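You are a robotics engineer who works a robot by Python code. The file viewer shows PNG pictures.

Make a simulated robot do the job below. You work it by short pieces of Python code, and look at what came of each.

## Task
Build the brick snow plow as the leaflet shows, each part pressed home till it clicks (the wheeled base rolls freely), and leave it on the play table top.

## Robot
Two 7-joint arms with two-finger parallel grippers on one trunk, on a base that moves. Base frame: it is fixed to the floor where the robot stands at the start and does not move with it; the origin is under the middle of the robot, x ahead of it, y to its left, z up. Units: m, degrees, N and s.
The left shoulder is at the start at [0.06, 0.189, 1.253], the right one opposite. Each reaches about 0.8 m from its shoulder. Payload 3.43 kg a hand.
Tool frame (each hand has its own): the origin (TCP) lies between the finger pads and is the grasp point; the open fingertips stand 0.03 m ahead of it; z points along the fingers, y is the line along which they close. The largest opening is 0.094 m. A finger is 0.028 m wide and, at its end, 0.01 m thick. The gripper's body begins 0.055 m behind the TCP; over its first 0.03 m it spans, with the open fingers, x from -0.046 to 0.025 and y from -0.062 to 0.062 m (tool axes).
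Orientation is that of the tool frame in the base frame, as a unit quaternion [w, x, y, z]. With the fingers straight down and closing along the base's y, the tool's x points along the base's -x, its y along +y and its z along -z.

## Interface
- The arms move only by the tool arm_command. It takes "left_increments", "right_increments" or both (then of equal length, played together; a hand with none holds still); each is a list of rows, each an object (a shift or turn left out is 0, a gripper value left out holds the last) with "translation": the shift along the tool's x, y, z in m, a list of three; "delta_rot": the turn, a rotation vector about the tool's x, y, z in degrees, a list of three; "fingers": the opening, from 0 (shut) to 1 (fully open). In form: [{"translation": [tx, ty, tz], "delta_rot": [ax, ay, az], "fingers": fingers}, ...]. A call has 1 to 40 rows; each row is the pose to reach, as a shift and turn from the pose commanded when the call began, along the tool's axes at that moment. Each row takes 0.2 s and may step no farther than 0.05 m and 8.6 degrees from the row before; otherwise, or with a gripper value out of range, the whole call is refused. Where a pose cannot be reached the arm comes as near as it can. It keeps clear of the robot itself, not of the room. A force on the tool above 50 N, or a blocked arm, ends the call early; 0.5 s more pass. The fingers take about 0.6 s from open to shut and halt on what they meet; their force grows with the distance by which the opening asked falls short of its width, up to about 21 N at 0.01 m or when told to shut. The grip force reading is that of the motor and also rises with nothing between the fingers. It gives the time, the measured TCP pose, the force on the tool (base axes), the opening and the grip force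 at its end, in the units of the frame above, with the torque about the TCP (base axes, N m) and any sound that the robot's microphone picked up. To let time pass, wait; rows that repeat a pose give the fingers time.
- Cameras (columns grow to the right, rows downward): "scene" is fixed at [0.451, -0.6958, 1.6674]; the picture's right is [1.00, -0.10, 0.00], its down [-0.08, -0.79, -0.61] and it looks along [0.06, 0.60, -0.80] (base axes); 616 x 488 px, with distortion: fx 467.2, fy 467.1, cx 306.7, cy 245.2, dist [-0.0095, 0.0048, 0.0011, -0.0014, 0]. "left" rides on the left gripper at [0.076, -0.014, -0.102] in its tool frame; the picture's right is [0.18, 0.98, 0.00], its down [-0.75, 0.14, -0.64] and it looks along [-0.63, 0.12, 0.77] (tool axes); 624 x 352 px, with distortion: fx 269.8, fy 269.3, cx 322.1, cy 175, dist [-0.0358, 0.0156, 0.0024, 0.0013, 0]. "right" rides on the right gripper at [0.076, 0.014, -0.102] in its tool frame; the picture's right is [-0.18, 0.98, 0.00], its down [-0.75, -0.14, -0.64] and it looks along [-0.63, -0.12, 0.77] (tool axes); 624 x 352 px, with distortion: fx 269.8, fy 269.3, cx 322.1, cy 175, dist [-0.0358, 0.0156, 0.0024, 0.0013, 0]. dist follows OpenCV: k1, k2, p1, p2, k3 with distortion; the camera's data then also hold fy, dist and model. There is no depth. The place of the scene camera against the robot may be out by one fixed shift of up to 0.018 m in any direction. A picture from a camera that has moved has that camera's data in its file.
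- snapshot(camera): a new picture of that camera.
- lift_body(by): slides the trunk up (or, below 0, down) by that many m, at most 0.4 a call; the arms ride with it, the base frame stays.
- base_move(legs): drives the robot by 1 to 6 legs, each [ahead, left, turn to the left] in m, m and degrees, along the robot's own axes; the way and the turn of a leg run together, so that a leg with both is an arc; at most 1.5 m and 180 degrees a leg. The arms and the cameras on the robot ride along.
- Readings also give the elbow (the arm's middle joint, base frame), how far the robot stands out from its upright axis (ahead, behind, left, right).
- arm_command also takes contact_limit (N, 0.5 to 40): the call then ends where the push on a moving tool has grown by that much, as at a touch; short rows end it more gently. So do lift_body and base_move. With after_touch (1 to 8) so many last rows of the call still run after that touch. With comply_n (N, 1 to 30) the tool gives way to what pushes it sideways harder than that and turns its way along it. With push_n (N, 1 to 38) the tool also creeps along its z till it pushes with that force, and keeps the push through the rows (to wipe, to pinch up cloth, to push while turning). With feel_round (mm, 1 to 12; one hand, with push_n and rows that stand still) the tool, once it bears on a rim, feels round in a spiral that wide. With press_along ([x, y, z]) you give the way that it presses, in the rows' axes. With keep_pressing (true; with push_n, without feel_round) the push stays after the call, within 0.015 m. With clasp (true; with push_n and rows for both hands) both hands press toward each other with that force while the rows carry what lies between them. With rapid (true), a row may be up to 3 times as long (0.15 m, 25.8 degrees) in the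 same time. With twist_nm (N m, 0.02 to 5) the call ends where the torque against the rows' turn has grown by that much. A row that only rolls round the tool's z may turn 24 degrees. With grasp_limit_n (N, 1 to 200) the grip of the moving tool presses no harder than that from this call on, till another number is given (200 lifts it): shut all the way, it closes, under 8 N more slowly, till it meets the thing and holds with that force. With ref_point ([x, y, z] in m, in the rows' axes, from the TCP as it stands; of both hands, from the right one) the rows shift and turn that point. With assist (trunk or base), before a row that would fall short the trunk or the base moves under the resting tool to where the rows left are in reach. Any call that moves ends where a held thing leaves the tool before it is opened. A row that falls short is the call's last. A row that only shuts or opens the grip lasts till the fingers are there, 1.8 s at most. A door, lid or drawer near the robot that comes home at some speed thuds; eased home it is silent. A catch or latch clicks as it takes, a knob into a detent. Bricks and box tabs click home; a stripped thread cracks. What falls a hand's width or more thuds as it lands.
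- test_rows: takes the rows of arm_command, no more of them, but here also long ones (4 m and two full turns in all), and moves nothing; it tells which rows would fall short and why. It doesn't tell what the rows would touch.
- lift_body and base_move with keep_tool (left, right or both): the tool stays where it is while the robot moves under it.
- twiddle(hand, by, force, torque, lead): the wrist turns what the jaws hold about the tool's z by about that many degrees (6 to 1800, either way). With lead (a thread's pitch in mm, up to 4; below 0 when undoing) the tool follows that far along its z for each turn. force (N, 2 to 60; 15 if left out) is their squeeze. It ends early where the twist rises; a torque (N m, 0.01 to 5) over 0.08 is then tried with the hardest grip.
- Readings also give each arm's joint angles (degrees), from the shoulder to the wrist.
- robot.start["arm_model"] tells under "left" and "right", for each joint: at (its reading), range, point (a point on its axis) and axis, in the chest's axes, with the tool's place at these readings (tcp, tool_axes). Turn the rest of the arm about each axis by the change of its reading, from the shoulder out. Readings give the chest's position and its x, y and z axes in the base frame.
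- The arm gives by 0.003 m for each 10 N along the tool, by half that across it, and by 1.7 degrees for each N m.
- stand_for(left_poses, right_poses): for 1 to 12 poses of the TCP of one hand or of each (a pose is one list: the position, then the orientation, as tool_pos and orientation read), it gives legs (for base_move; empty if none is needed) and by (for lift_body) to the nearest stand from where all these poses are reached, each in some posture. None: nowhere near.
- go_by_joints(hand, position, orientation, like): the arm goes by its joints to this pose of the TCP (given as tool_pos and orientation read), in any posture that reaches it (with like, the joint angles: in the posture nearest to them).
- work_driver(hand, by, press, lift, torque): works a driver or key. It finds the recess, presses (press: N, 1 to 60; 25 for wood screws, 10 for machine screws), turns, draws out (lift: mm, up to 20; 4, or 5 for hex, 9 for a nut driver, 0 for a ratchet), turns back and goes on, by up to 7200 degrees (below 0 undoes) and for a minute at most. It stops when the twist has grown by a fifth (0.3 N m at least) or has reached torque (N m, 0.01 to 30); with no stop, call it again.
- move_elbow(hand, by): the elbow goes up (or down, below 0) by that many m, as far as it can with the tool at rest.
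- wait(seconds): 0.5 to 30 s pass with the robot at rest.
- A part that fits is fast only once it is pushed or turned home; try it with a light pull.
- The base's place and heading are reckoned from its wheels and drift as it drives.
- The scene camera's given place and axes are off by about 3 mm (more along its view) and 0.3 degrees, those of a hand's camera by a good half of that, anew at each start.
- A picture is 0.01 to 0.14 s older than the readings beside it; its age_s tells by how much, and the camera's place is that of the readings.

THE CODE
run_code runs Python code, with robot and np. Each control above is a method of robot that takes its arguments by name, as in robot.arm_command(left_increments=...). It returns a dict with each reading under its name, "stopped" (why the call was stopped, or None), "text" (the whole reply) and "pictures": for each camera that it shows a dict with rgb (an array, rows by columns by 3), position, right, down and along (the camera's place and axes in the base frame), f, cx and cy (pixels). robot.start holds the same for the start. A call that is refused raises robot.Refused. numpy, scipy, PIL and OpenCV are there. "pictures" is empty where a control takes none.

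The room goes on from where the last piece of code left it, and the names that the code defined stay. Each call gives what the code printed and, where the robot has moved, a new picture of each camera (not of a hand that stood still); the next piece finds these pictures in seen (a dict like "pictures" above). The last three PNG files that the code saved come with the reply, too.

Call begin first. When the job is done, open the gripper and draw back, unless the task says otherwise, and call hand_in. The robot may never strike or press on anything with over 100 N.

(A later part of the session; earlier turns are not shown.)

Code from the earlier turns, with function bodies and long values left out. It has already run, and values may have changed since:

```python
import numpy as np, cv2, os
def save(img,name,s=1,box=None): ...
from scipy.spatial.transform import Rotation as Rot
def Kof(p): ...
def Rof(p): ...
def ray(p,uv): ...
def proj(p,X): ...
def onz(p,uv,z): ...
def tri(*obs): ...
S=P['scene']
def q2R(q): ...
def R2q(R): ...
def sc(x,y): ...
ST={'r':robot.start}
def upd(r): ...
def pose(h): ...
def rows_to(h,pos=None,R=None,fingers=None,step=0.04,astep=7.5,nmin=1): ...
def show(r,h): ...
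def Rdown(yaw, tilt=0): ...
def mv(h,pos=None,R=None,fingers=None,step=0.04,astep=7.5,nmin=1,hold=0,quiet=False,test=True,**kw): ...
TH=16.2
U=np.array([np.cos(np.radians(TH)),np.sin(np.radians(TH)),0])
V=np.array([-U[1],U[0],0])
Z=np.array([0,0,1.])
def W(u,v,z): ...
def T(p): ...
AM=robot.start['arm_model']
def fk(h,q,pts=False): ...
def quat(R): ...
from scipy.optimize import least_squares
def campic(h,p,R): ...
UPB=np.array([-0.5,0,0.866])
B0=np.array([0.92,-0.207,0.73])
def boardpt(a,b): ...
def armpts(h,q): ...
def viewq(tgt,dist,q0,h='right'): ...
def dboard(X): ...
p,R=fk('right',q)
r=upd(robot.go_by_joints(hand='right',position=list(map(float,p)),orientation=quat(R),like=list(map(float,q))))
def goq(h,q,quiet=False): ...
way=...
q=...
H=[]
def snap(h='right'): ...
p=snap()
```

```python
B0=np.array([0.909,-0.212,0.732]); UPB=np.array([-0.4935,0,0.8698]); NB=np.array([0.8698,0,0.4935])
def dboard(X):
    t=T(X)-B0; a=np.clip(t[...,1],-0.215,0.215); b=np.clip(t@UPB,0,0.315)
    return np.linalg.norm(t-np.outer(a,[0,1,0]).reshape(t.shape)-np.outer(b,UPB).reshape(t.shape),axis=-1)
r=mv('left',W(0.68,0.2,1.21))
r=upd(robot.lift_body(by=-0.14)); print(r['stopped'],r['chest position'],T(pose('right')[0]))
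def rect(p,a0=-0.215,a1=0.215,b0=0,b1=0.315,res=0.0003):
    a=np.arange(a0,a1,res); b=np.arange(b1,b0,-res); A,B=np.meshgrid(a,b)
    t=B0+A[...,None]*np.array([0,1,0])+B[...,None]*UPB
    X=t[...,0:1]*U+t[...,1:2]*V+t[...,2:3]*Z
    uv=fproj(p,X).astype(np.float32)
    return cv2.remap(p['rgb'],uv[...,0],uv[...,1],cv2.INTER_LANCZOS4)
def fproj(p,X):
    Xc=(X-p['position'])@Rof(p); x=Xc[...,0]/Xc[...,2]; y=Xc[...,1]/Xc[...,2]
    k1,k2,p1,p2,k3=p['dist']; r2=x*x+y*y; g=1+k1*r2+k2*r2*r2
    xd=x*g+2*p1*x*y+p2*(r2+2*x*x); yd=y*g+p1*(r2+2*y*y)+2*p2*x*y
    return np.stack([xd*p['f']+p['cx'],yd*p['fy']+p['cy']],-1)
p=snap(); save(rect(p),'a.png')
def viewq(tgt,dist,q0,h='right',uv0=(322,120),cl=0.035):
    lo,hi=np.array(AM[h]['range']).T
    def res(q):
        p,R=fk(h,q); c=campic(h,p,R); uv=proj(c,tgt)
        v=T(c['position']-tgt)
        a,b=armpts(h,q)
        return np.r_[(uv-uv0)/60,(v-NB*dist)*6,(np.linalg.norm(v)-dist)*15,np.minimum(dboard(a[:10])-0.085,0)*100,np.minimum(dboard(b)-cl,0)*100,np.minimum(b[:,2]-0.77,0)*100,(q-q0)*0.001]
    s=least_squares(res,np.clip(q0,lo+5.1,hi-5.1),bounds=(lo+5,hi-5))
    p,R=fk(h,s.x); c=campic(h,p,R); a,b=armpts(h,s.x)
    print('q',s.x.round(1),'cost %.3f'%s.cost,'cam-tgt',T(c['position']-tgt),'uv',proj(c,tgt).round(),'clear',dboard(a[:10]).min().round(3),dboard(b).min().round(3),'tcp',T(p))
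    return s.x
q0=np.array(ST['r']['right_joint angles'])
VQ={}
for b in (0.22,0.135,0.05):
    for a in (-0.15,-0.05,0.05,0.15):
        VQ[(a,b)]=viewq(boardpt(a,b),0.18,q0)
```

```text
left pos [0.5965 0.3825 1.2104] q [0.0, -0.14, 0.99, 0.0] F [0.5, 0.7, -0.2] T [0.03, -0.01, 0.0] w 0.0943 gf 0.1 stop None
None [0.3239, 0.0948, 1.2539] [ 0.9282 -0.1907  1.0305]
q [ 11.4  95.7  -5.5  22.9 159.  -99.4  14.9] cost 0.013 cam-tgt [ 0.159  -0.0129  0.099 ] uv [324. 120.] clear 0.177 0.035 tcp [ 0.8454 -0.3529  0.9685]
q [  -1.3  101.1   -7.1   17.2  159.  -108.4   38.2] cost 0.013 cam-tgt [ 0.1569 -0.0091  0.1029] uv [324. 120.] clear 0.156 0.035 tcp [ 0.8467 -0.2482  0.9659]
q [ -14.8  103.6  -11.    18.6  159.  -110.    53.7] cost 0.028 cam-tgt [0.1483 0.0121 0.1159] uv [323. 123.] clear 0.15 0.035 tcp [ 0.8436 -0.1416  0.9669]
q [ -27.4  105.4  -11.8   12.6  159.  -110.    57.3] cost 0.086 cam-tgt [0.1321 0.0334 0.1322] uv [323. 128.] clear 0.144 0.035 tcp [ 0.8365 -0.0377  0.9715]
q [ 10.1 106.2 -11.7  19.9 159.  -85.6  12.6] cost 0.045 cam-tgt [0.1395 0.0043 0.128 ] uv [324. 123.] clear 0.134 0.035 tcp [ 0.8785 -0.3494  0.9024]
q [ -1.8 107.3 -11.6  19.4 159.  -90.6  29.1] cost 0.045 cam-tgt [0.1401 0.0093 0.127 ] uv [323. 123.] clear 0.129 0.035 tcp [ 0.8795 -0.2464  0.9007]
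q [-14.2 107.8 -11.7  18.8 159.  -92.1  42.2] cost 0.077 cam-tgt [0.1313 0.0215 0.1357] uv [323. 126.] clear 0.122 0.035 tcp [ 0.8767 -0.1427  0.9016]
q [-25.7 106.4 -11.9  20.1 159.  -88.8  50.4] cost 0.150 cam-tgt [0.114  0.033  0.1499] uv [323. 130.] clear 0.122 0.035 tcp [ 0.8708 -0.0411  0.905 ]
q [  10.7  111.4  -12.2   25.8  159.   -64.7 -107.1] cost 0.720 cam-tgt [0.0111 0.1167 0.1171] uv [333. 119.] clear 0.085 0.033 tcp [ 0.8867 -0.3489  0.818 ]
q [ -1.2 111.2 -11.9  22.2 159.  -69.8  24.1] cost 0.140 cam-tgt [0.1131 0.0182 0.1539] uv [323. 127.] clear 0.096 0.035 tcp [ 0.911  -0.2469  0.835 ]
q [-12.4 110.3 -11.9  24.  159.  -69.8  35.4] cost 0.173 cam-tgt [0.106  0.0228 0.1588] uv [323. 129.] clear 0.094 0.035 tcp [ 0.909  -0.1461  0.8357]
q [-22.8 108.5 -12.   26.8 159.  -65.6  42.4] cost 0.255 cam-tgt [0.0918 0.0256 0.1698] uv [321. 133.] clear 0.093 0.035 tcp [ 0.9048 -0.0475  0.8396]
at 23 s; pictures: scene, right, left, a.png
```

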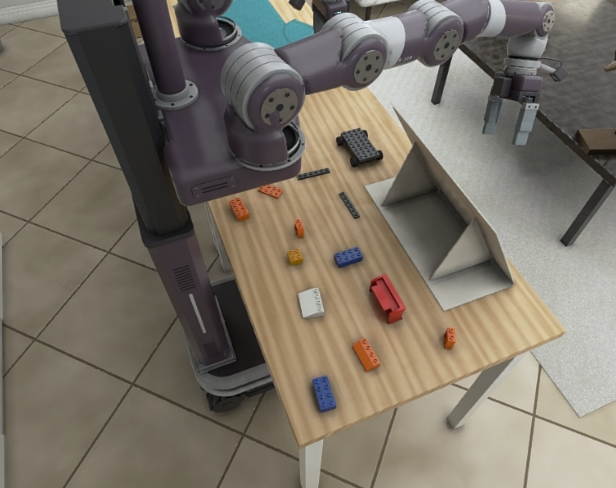

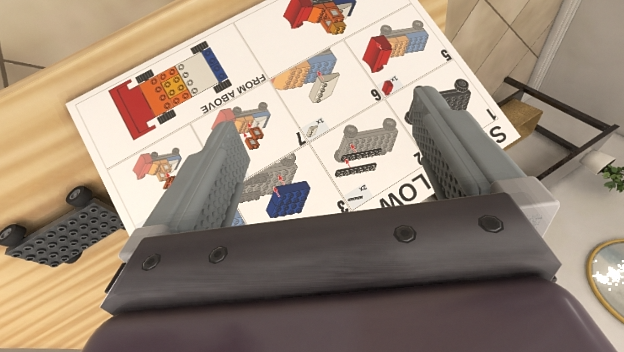

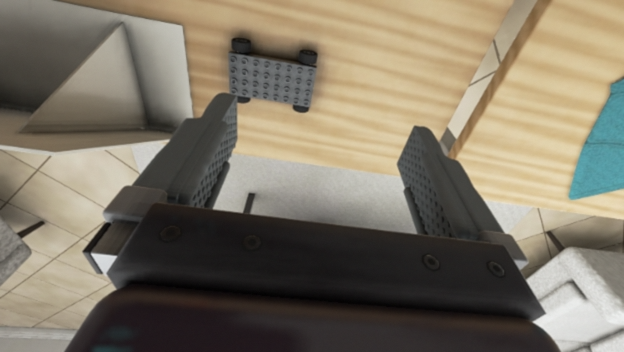

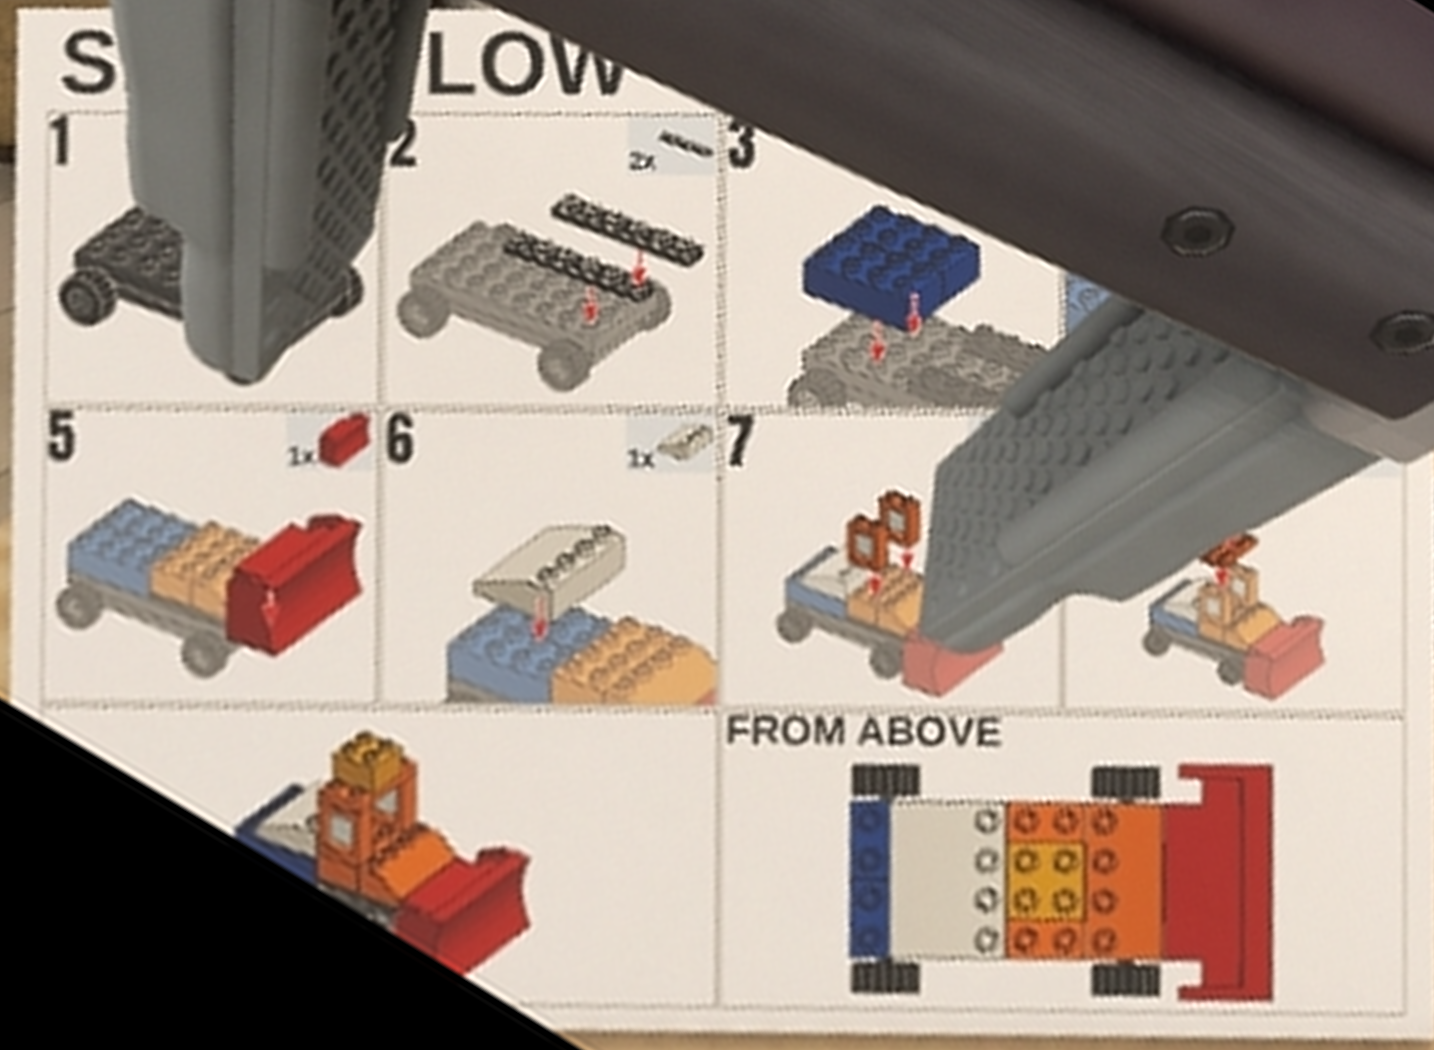

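```python
def view(a,b,dist=0.18,uv0=(322,110)):
    q=viewq(boardpt(a,b),dist,np.array(ST['r']['right_joint angles']),uv0=uv0)
    p,R=fk('right',q)
    t=robot.test_rows(right_increments=rows_to('right',p,R,step=0.025,astep=5))
    print(t['text'])
    if 'every row' not in t['text']: return None
    r=mv('right',p,R,step=0.025,astep=5,hold=1,quiet=True); print(r['stopped'],r['right_joint angles'],r['right_contact_force'])
    return snap()
LV={}
for i,a in enumerate((-0.05,0.052,0.155)):
    p=view(a,0.237)
    if p is None: break
    LV[i+2]=p
    save(rect(p,a-0.058,a+0.058,0.237-0.05,0.237+0.05,0.00012),f'L{i}.png')
```

```text
q [  -1.9   98.    -6.9   22.2  159.  -110.    44.6] cost 0.012 cam-tgt [ 0.1567 -0.0074  0.1027] uv [323. 110.] clear 0.169 0.035 tcp [ 0.8387 -0.2427  0.9812]
every row is in reach
None [-1.9, 96.1, -8.5, 28.9, 159.4, -107.0, 45.8] [-0.1, -0.8, 0.4]
q [ -16.1  100.2  -11.9   26.1  159.  -110.    59.4] cost 0.035 cam-tgt [0.1481 0.0191 0.1165] uv [323. 114.] clear 0.165 0.035 tcp [ 0.8351 -0.1329  0.982 ]
every row is in reach
None [-16.2, 100.0, -10.0, 23.6, 159.0, -110.8, 59.1] [-0.2, -0.2, 1.0]
q [ -29.2  101.8  -12.3   19.4  159.  -110.    61.8] cost 0.108 cam-tgt [0.1313 0.0421 0.1331] uv [324. 120.] clear 0.162 0.035 tcp [ 0.8273 -0.0259  0.9874]
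every row is in reach
None [-29.2, 95.9, -8.8, 26.2, 159.4, -106.0, 63.7] [0.3, 0.2, -0.4]
at 29 s; pictures: scene, right, L0.png, L1.png, L2.png
```

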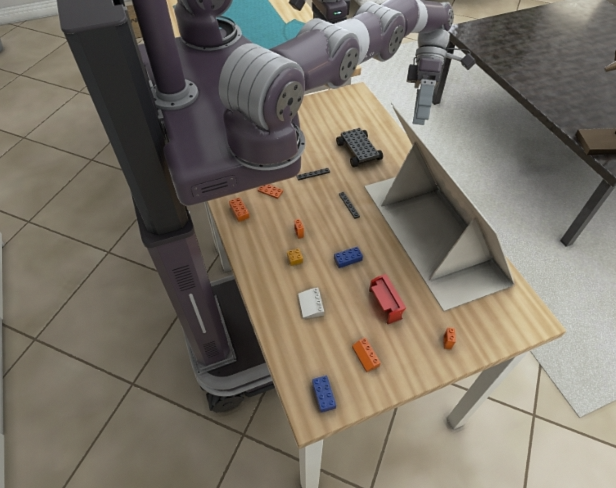

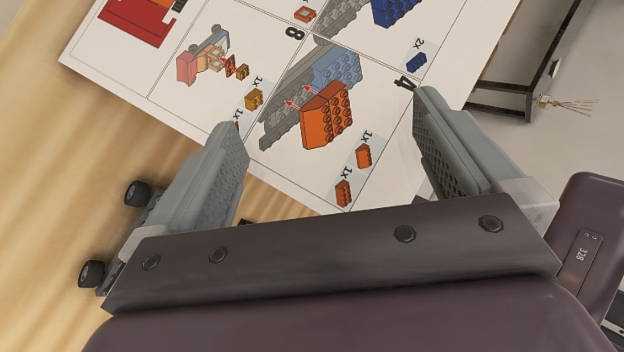

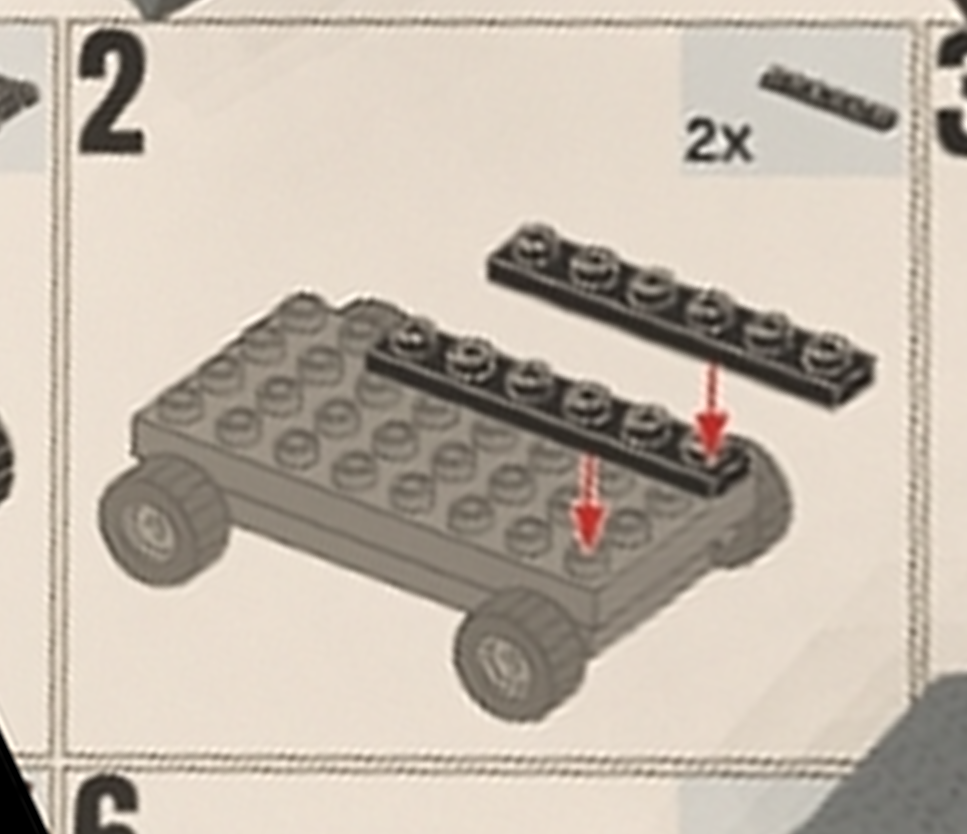

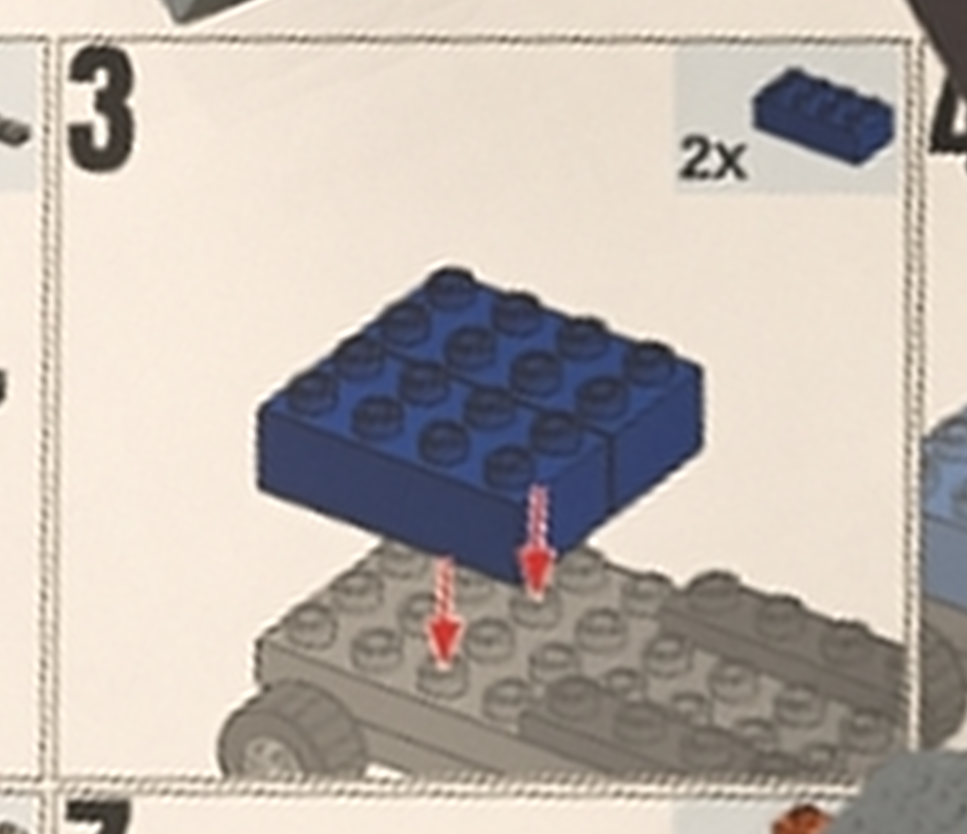

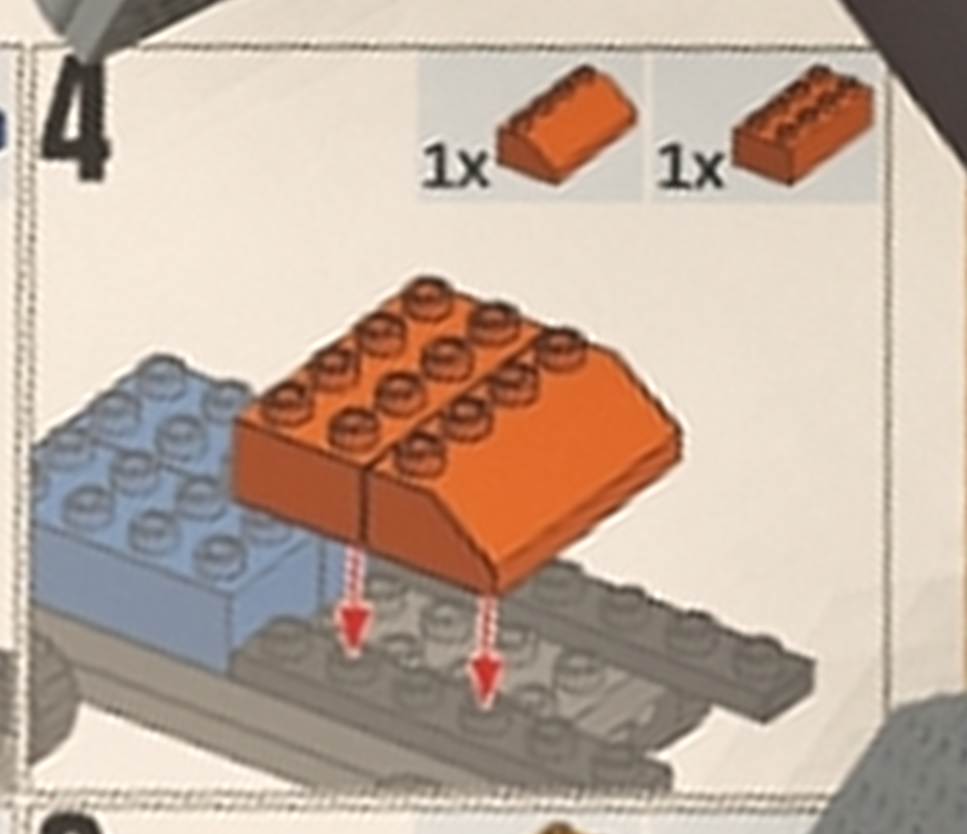

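```python
for i,(n,a) in enumerate(((8,0.155),(7,0.052),(6,-0.05))):
    p=view(a,0.147)
    if p is None: break
    LV[n]=p
    save(rect(p,a-0.058,a+0.058,0.147-0.053,0.147+0.047,0.00011),f'L{i}.png')
```

```text
q [-27.1 106.5 -12.2  18.  159.  -93.2  52. ] cost 0.173 cam-tgt [0.1138 0.039  0.1517] uv [322. 122.] clear 0.126 0.035 tcp [ 0.8635 -0.0308  0.9183]
every row is in reach
None [-27.3, 101.0, -7.5, 23.1, 158.9, -89.5, 53.7] [0.8, -0.6, 0.3]
q [-15.1 107.9 -12.2  17.2 159.  -96.6  44.3] cost 0.084 cam-tgt [0.1322 0.0259 0.136 ] uv [322. 117.] clear 0.125 0.035 tcp [ 0.8701 -0.1354  0.9143]
every row is in reach
None [-15.3, 98.1, -5.1, 26.7, 159.1, -90.2, 47.0] [-0.1, -0.8, -0.2]
q [ -2.3 107.1 -12.   18.7 159.  -94.9  30.9] cost 0.045 cam-tgt [0.1418 0.0112 0.126 ] uv [323. 113.] clear 0.132 0.035 tcp [ 0.8732 -0.2419  0.9134]
every row is in reach
None [-2.1, 103.6, -9.0, 21.6, 159.2, -92.5, 31.6] [-0.6, -0.3, 0.4]
at 34 s; pictures: scene, right, L0.png, L1.png, L2.png
```

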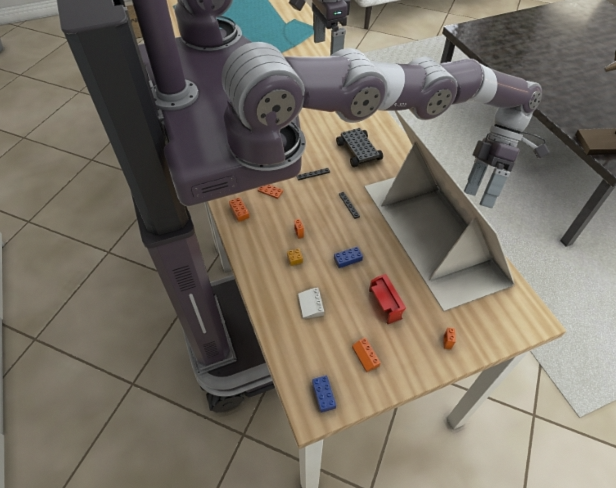

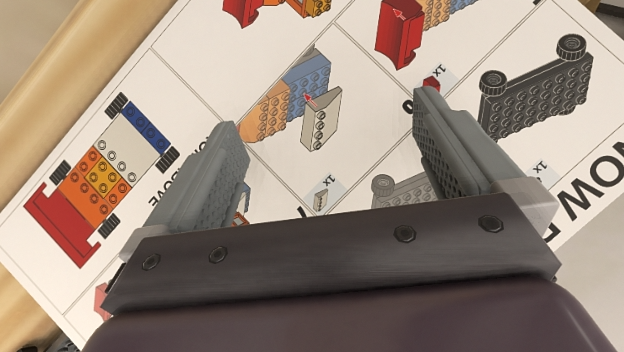

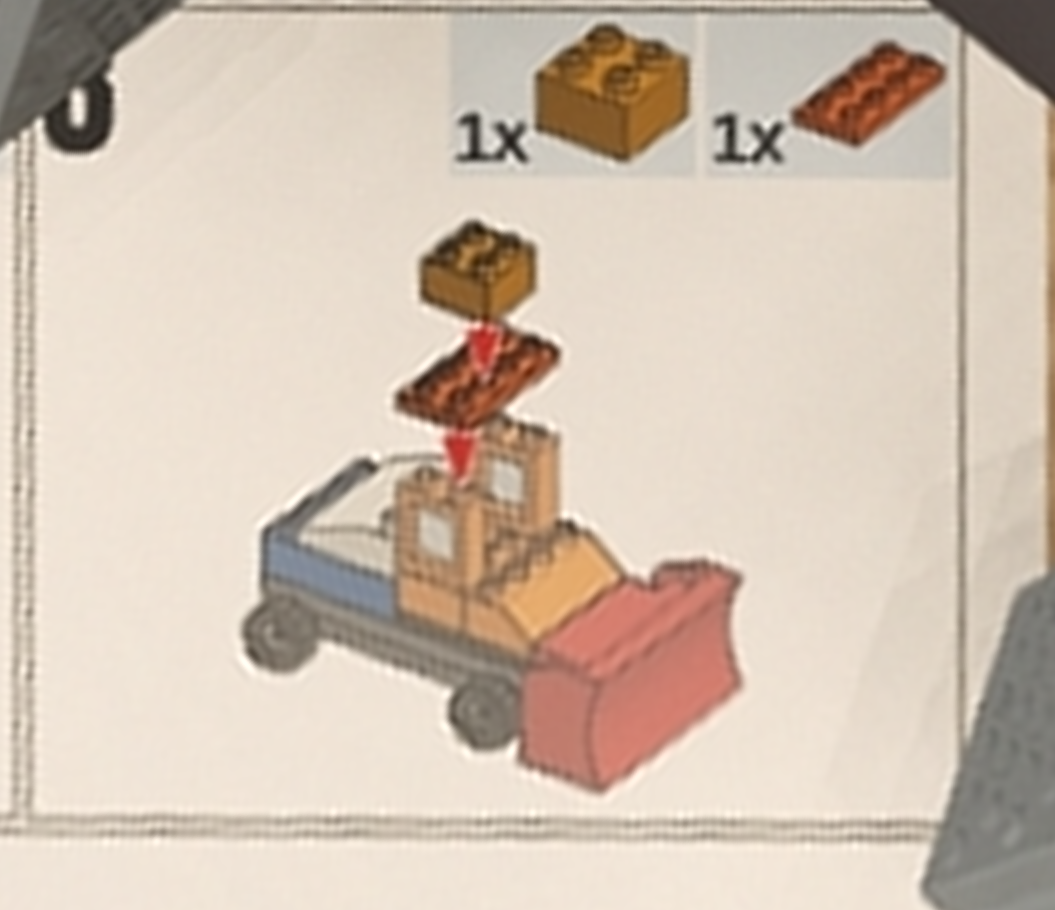

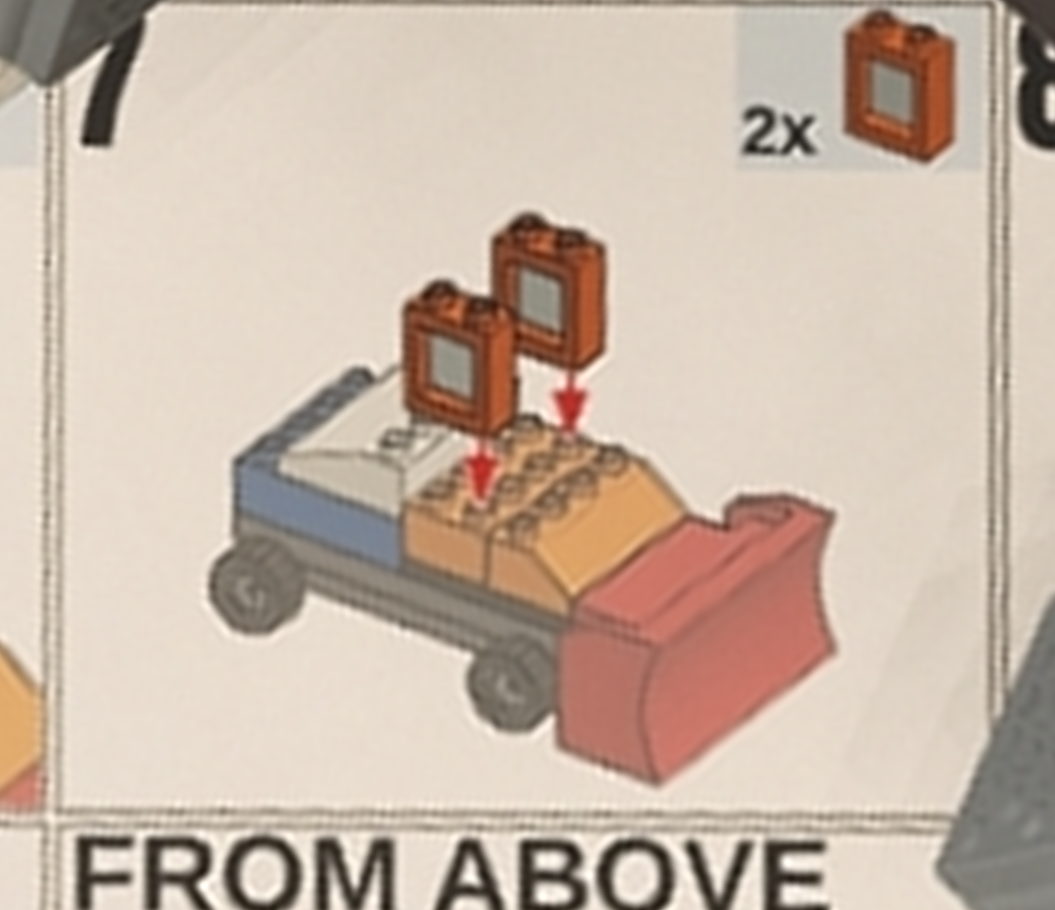

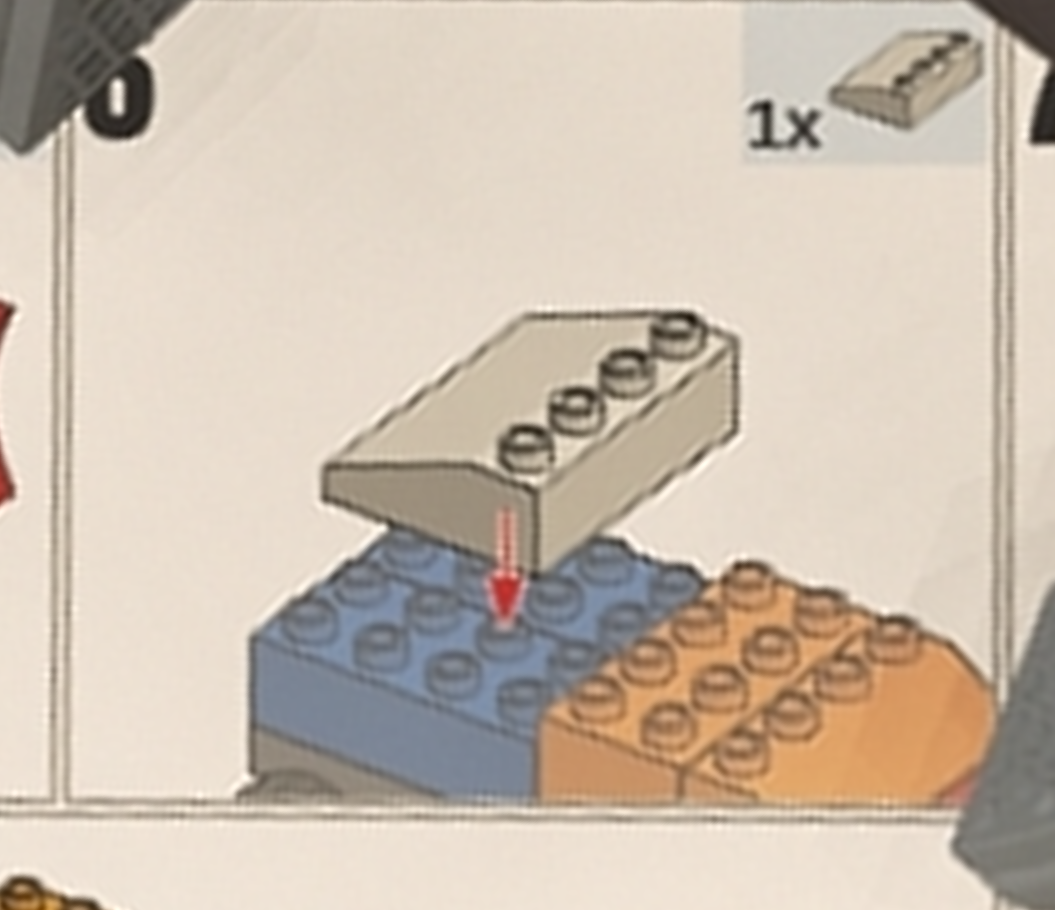

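```python
save(rect(LV[6],-0.151-0.058,-0.151+0.058,0.237-0.053,0.237+0.047,0.00013),'L0.png')
p=view(-0.151,0.147); LV[5]=p
save(rect(p,-0.151-0.058,-0.151+0.058,0.147-0.053,0.147+0.047,0.00011),'L1.png')
p=view(-0.10,0.057,dist=0.19,uv0=(322,120)); LV[9]=p
save(rect(p,-0.1-0.07,-0.1+0.07,0.057-0.053,0.057+0.047,0.00011),'L2.png')
```

```text
q [ 10.  105.6 -12.2  19.7 159.  -89.8  13.2] cost 0.042 cam-tgt [0.1419 0.0049 0.1262] uv [324. 112.] clear 0.141 0.035 tcp [ 0.8721 -0.3471  0.9157]
every row is in reach
None [9.6, 97.5, -5.8, 26.8, 158.8, -85.1, 15.3] [0.3, 0.2, -0.4]
q [  4.3 110.8 -12.1  21.4 159.  -70.5  18. ] cost 0.116 cam-tgt [0.1155 0.0163 0.1529] uv [323. 124.] clear 0.099 0.035 tcp [ 0.9078 -0.2971  0.8421]
every row is in reach
None [4.4, 105.9, -5.4, 21.2, 159.0, -69.0, 18.7] [0.3, 0.0, -0.1]
at 37 s; pictures: scene, right, L0.png, L1.png, L2.png
```

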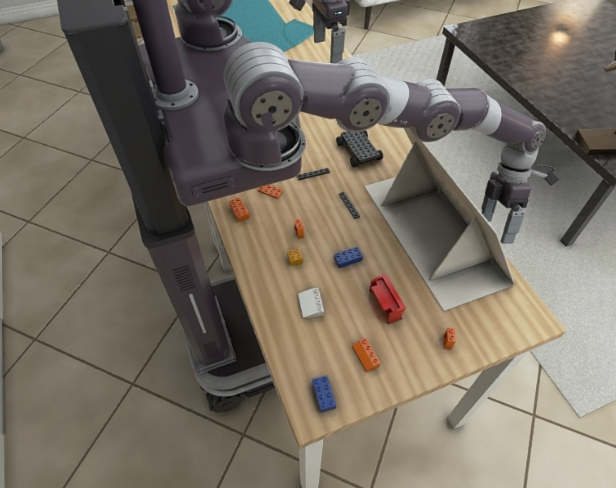

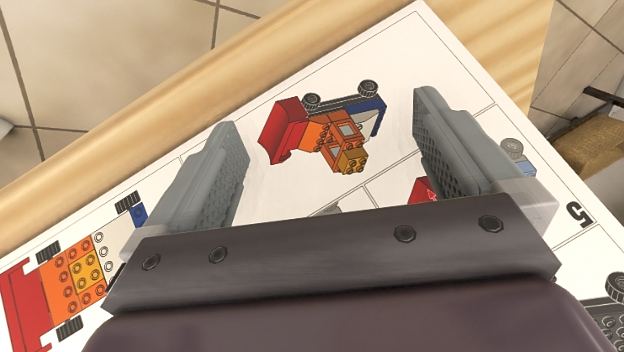

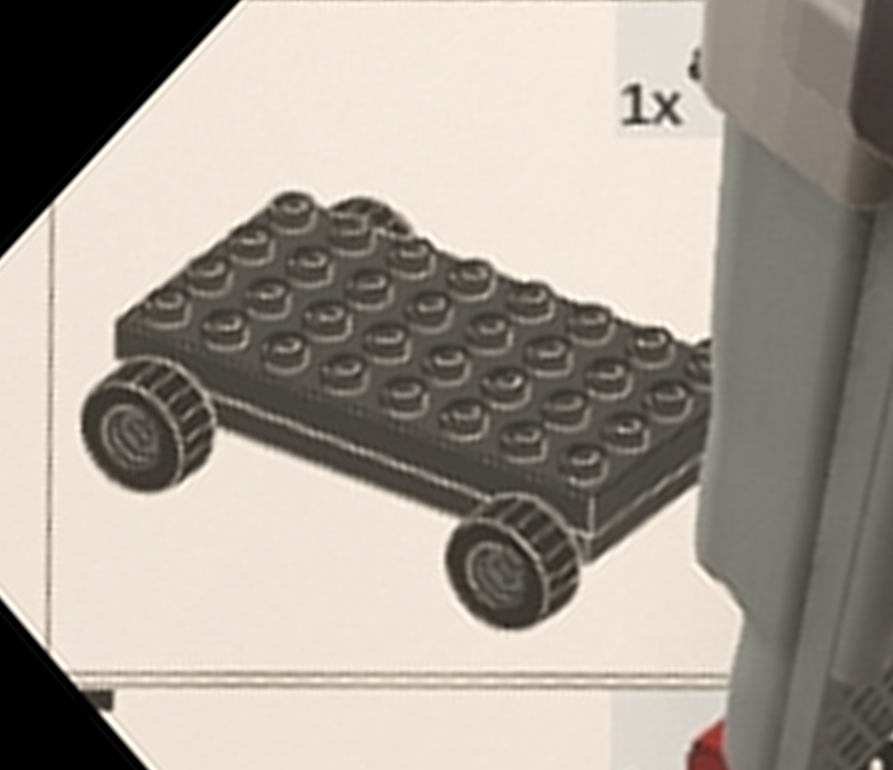

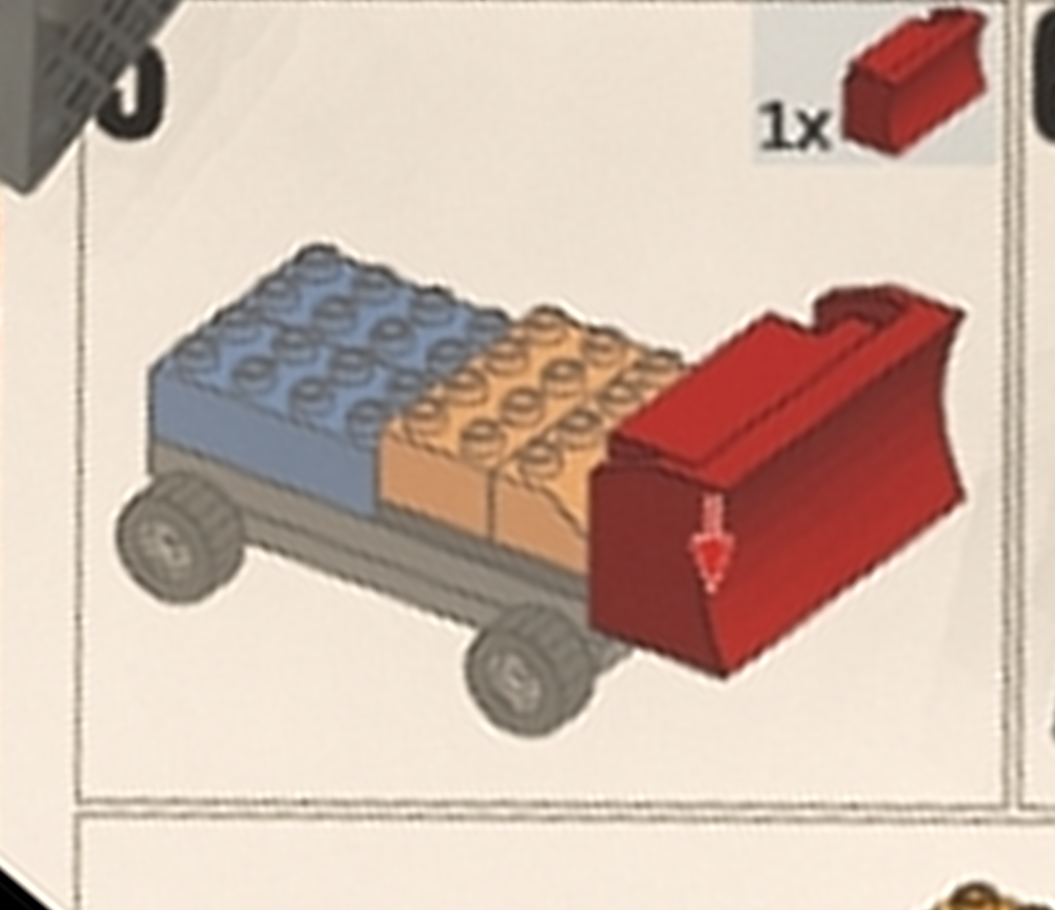

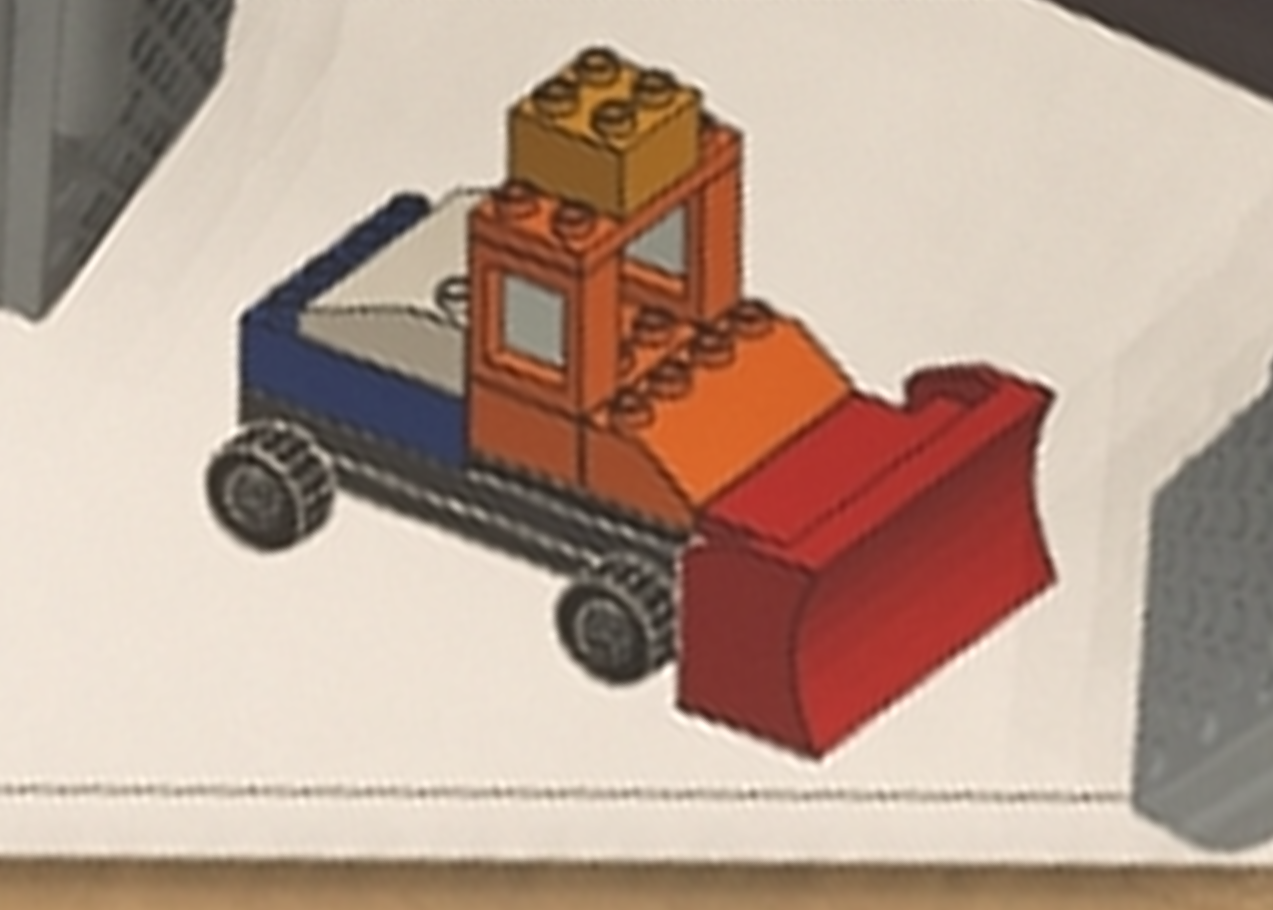

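```python
save(rect(LV[6],0.025,0.18,0.005,0.095,0.00011),'L0.png')
q=np.array([-4,85,-10,31,157,-88,18.6]); p,R=fk('right',q); print(T(p))
print(robot.test_rows(right_increments=rows_to('right',p,R,step=0.025,astep=5))['text'])
r=mv('right',p,R,step=0.025,astep=5)
r=upd(robot.lift_body(by=0.12)); print(r['stopped'],r['chest position'],T(pose('right')[0]))
for q in [[-4,75,-8,35,156,-60,15],[0,55,0,55,150,-25,10],[0,50,0,60,80,-10,0],[0,50,0,60,0,5,0],[5,30,10,90,0,10,0],[5,20,20,110,0,30,-5]]:
    goq('right',q)
```

```text
[ 0.9436 -0.2302  1.0497]
every row is in reach
right pos [0.9686 0.0414 1.0473] q [0.224, 0.973, 0.043, -0.048] F [-0.3, -0.3, -0.4] T [0.01, 0.0, -0.01] w 0.0938 gf 0.1 stop None
None [0.324, 0.0949, 1.3699] [ 0.9418 -0.2306  1.1683]
goq [ 1.0494 -0.2147  1.2384] [-4.2, 71.4, -1.4, 32.4, 155.8, -59.9, 15.3] None [0.3244, 0.0953, 1.3716]
goq [ 1.0912 -0.2308  1.3303] [-0.1, 52.3, 5.7, 51.3, 150.8, -25.8, 9.4] None [0.3246, 0.0952, 1.3719]
goq [ 1.1204 -0.2237  1.4266] [-0.1, 46.2, 8.1, 55.1, 84.3, -10.0, -4.2] None [0.324, 0.0946, 1.3742]
goq [ 1.1119 -0.1884  1.4041] [-0.1, 50.1, -1.9, 62.1, -2.5, 4.9, 2.6] None [0.3248, 0.0948, 1.3732]
goq [ 0.963  -0.2394  1.3052] [5.0, 30.8, 7.8, 91.6, 0.6, 9.7, -0.5] None [0.3245, 0.0947, 1.3732]
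goq [ 0.7427 -0.2191  1.2001] [5.0, 21.9, 16.0, 112.7, 0.0, 29.5, -4.9] None [0.3249, 0.0947, 1.3732]
at 51 s; pictures: scene, right, left, L0.png
```

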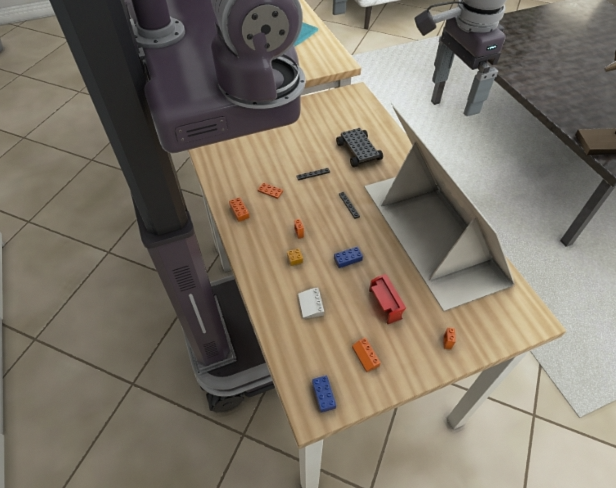

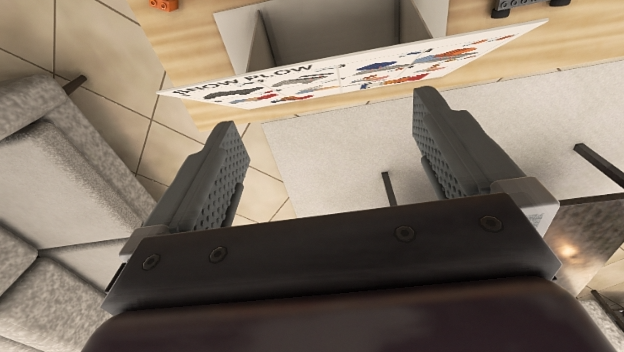

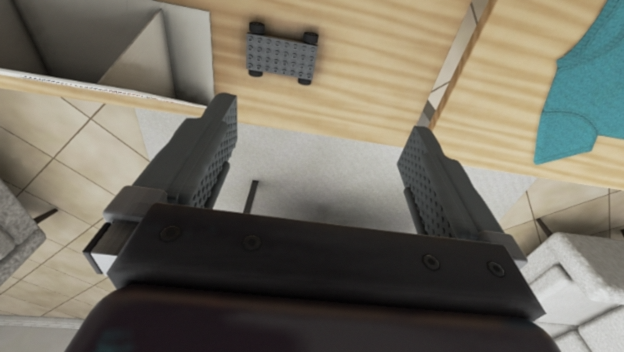

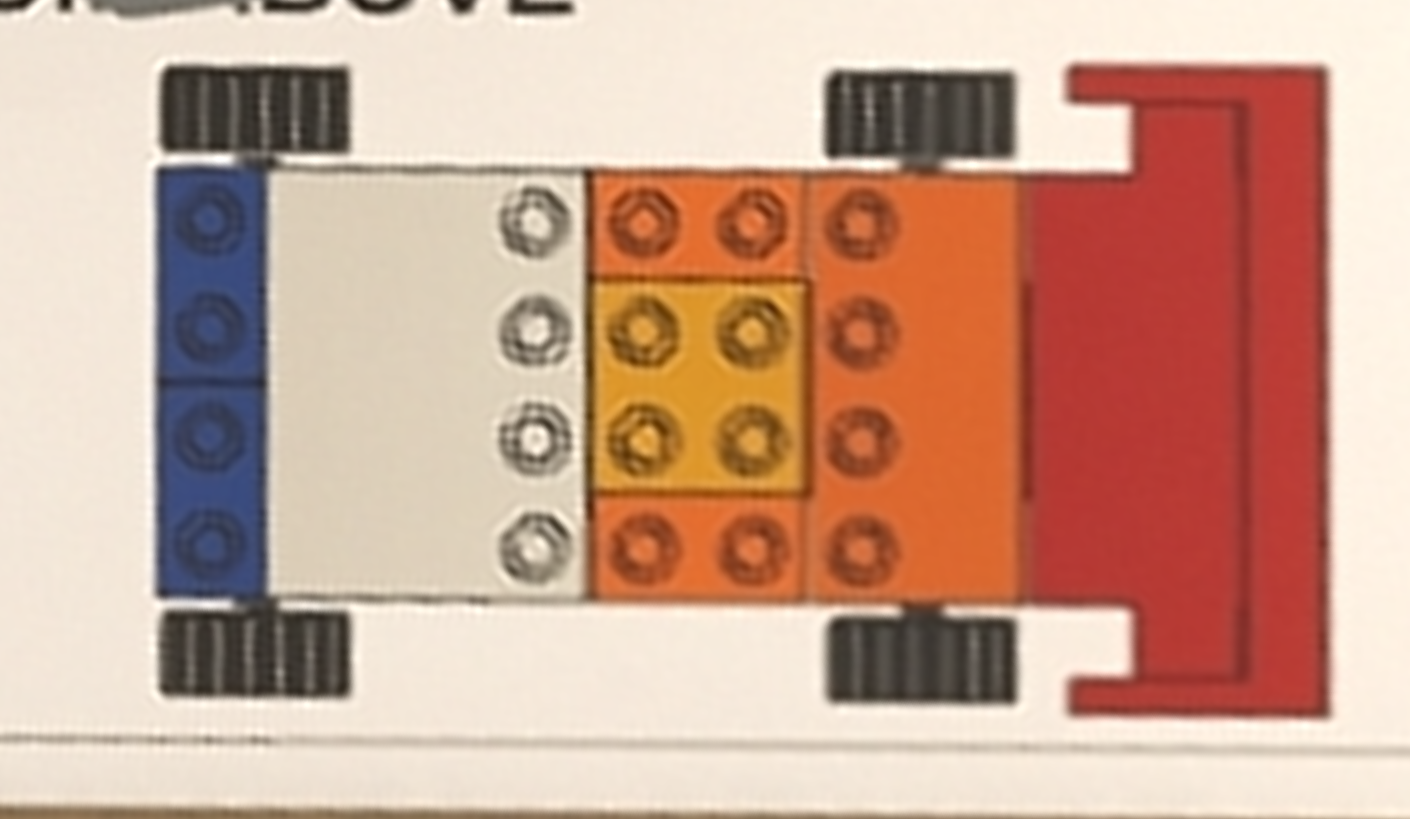

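```python
def ik(h,p,R,q0=None,margin=3):
    lo,hi=np.array(AM[h]['range']).T
    q0=np.array(ST['r'][h+'_joint angles'] if q0 is None else q0,float)
    def res(q):
        pp,RR=fk(h,q); return np.r_[(pp-p)*100,Rot.from_matrix(R.T@RR).as_rotvec()*20,(q-q0)*1e-4]
    s=least_squares(res,np.clip(q0,lo+margin+.1,hi-margin-.1),bounds=(lo+margin,hi-margin))
    return s.x,np.linalg.norm(s.fun[:6])
c=np.array(ST['r']['chest position']); print(T(c))
sh=fk('right',ST['r']['right_joint angles'],True)[1]
for dz in (-0.25,-0.3,-0.35,-0.4,-0.45,-0.5,-0.55):
    print(dz,[ (d,int(ik('right',sh+W(d,0,dz),Rdown(TH))[1]<0.05)) for d in (0.15,0.2,0.25,0.3,0.35,0.4,0.45,0.5,0.55)])
```

```text
[0.3384 0.0003 1.3732]
-0.25 [(0.15, 1), (0.2, 1), (0.25, 1), (0.3, 1), (0.35, 1), (0.4, 1), (0.45, 1), (0.5, 1), (0.55, 0)]
-0.3 [(0.15, 1), (0.2, 1), (0.25, 1), (0.3, 1), (0.35, 1), (0.4, 1), (0.45, 1), (0.5, 1), (0.55, 1)]
-0.35 [(0.15, 1), (0.2, 1), (0.25, 1), (0.3, 1), (0.35, 1), (0.4, 1), (0.45, 1), (0.5, 1), (0.55, 1)]
-0.4 [(0.15, 1), (0.2, 1), (0.25, 1), (0.3, 1), (0.35, 1), (0.4, 1), (0.45, 1), (0.5, 1), (0.55, 1)]
-0.45 [(0.15, 1), (0.2, 1), (0.25, 1), (0.3, 1), (0.35, 1), (0.4, 1), (0.45, 1), (0.5, 1), (0.55, 0)]
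-0.5 [(0.15, 1), (0.2, 1), (0.25, 1), (0.3, 1), (0.35, 1), (0.4, 1), (0.45, 1), (0.5, 1), (0.55, 0)]
-0.55 [(0.15, 1), (0.2, 1), (0.25, 1), (0.3, 1), (0.35, 1), (0.4, 1), (0.45, 1), (0.5, 0), (0.55, 0)]
at 51 s; pictures: none, as the robot has not moved
```

```python
print('left leg',T(onz(S,(226,270),0)),'other table leg',T(onz(S,(165,102),0)))
r=upd(robot.base_move(legs=[[-0.17,0,0],[0,0.06,0]])); print(r['stopped'],T(r['chest position']),r['robot x, y, heading'])
r=mv('right',W(0.52,-0.13,1.16),Rdown(TH))
r=mv('left',W(0.52,0.28,1.16),Rdown(TH))
r=upd(robot.lift_body(by=-0.16)); print(r['stopped'],T(r['chest position']),T(pose('right')[0]))
```

```text
left leg [0.3345 0.3884 0.    ] other table leg [0.3256 1.6718 0.    ]
None [0.1644 0.0618 1.3722] [0.1378, 0.0993, 16.2]
right pos [0.5353 0.0176 1.1595] q [-0.001, -0.139, 0.99, 0.002] F [0.5, 0.5, 0.5] T [0.03, 0.01, 0.0] w 0.0938 gf 0.1 stop None
left pos [0.4209 0.4127 1.1609] q [-0.002, -0.14, 0.99, 0.0] F [-0.8, -0.2, -0.3] T [-0.01, 0.01, 0.01] w 0.0943 gf 0.0 stop None
None [0.1657 0.0605 1.2152] [ 0.5179 -0.1309  0.9991]
at 58 s; pictures: scene, right, left
```

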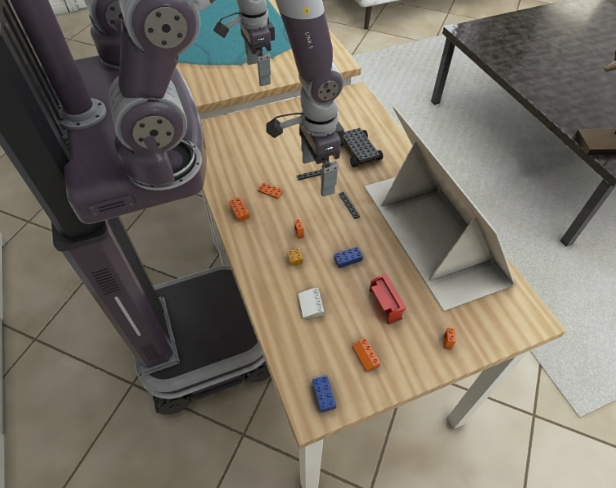

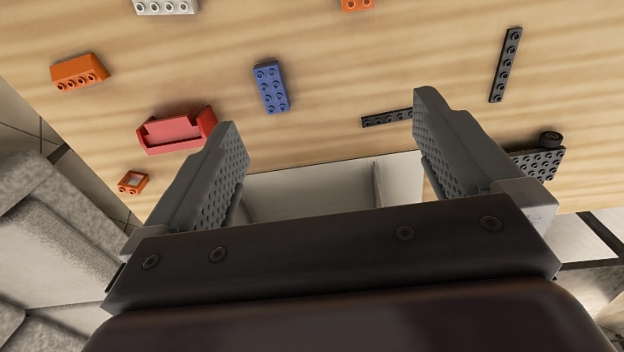

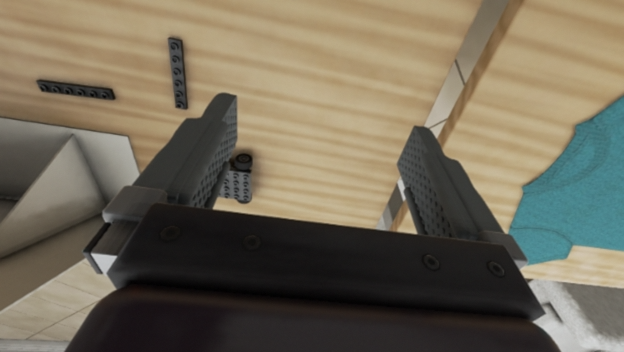

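```python
r=mv('right',W(0.575,-0.208,0.81),Rdown(TH),hold=1)
p=snap(); save(p['rgb'],'a.png',4,(220,0,440,200))
print(r['text'])
```

```text
right pos [ 0.6132 -0.0381  0.809 ] q [-0.001, -0.145, 0.989, -0.001] F [-0.3, -0.5, -0.1] T [0.0, 0.01, -0.03] w 0.0938 gf 0.1 stop None
clock: 60.8
left_tool_pos: [0.4221, 0.4118, 1.001]
left_orientation: [-0.002, -0.14, 0.99, 0.0]
left_contact_force: [-0.2, -0.2, -0.1]
left_wrist_torque: [0.01, 0.0, -0.01]
left_gripper_width: 0.0943
left_grasp_force: 0.1
left_joint angles: [5.9, 13.8, 33.4, 114.5, -0.1, 18.3, -5.8]
left_elbow: [0.3113, 0.3661, 1.4528]
right_tool_pos: [0.6132, -0.0381, 0.809]
right_orientation: [-0.001, -0.145, 0.989, -0.001]
right_contact_force: [-0.3, -0.5, -0.1]
right_wrist_torque: [0.0, 0.01, -0.03]
right_gripper_width: 0.0938
right_grasp_force: 0.1
right_joint angles: [12.5, 58.2, 26.5, 88.7, -1.2, 6.5, -11.7]
right_elbow: [0.5469, -0.0412, 1.2816]
right joints allow a turn about the tool's z of: [180.0, -160.0]
trunk travel left (down, up): [-0.785, 0.205]
robot x, y, heading: [0.1378, 0.099, 16.2]
stands out: [0.461, 0.257, 0.281, 0.33]
chest position: [0.143, 0.1027, 1.2152]
chest axes: [[0.9608, 0.2772, -0.0017], [-0.2772, 0.9608, 0.0002], [0.0017, 0.0003, 1.0]]
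at 61 s; pictures: scene, right, a.png
```

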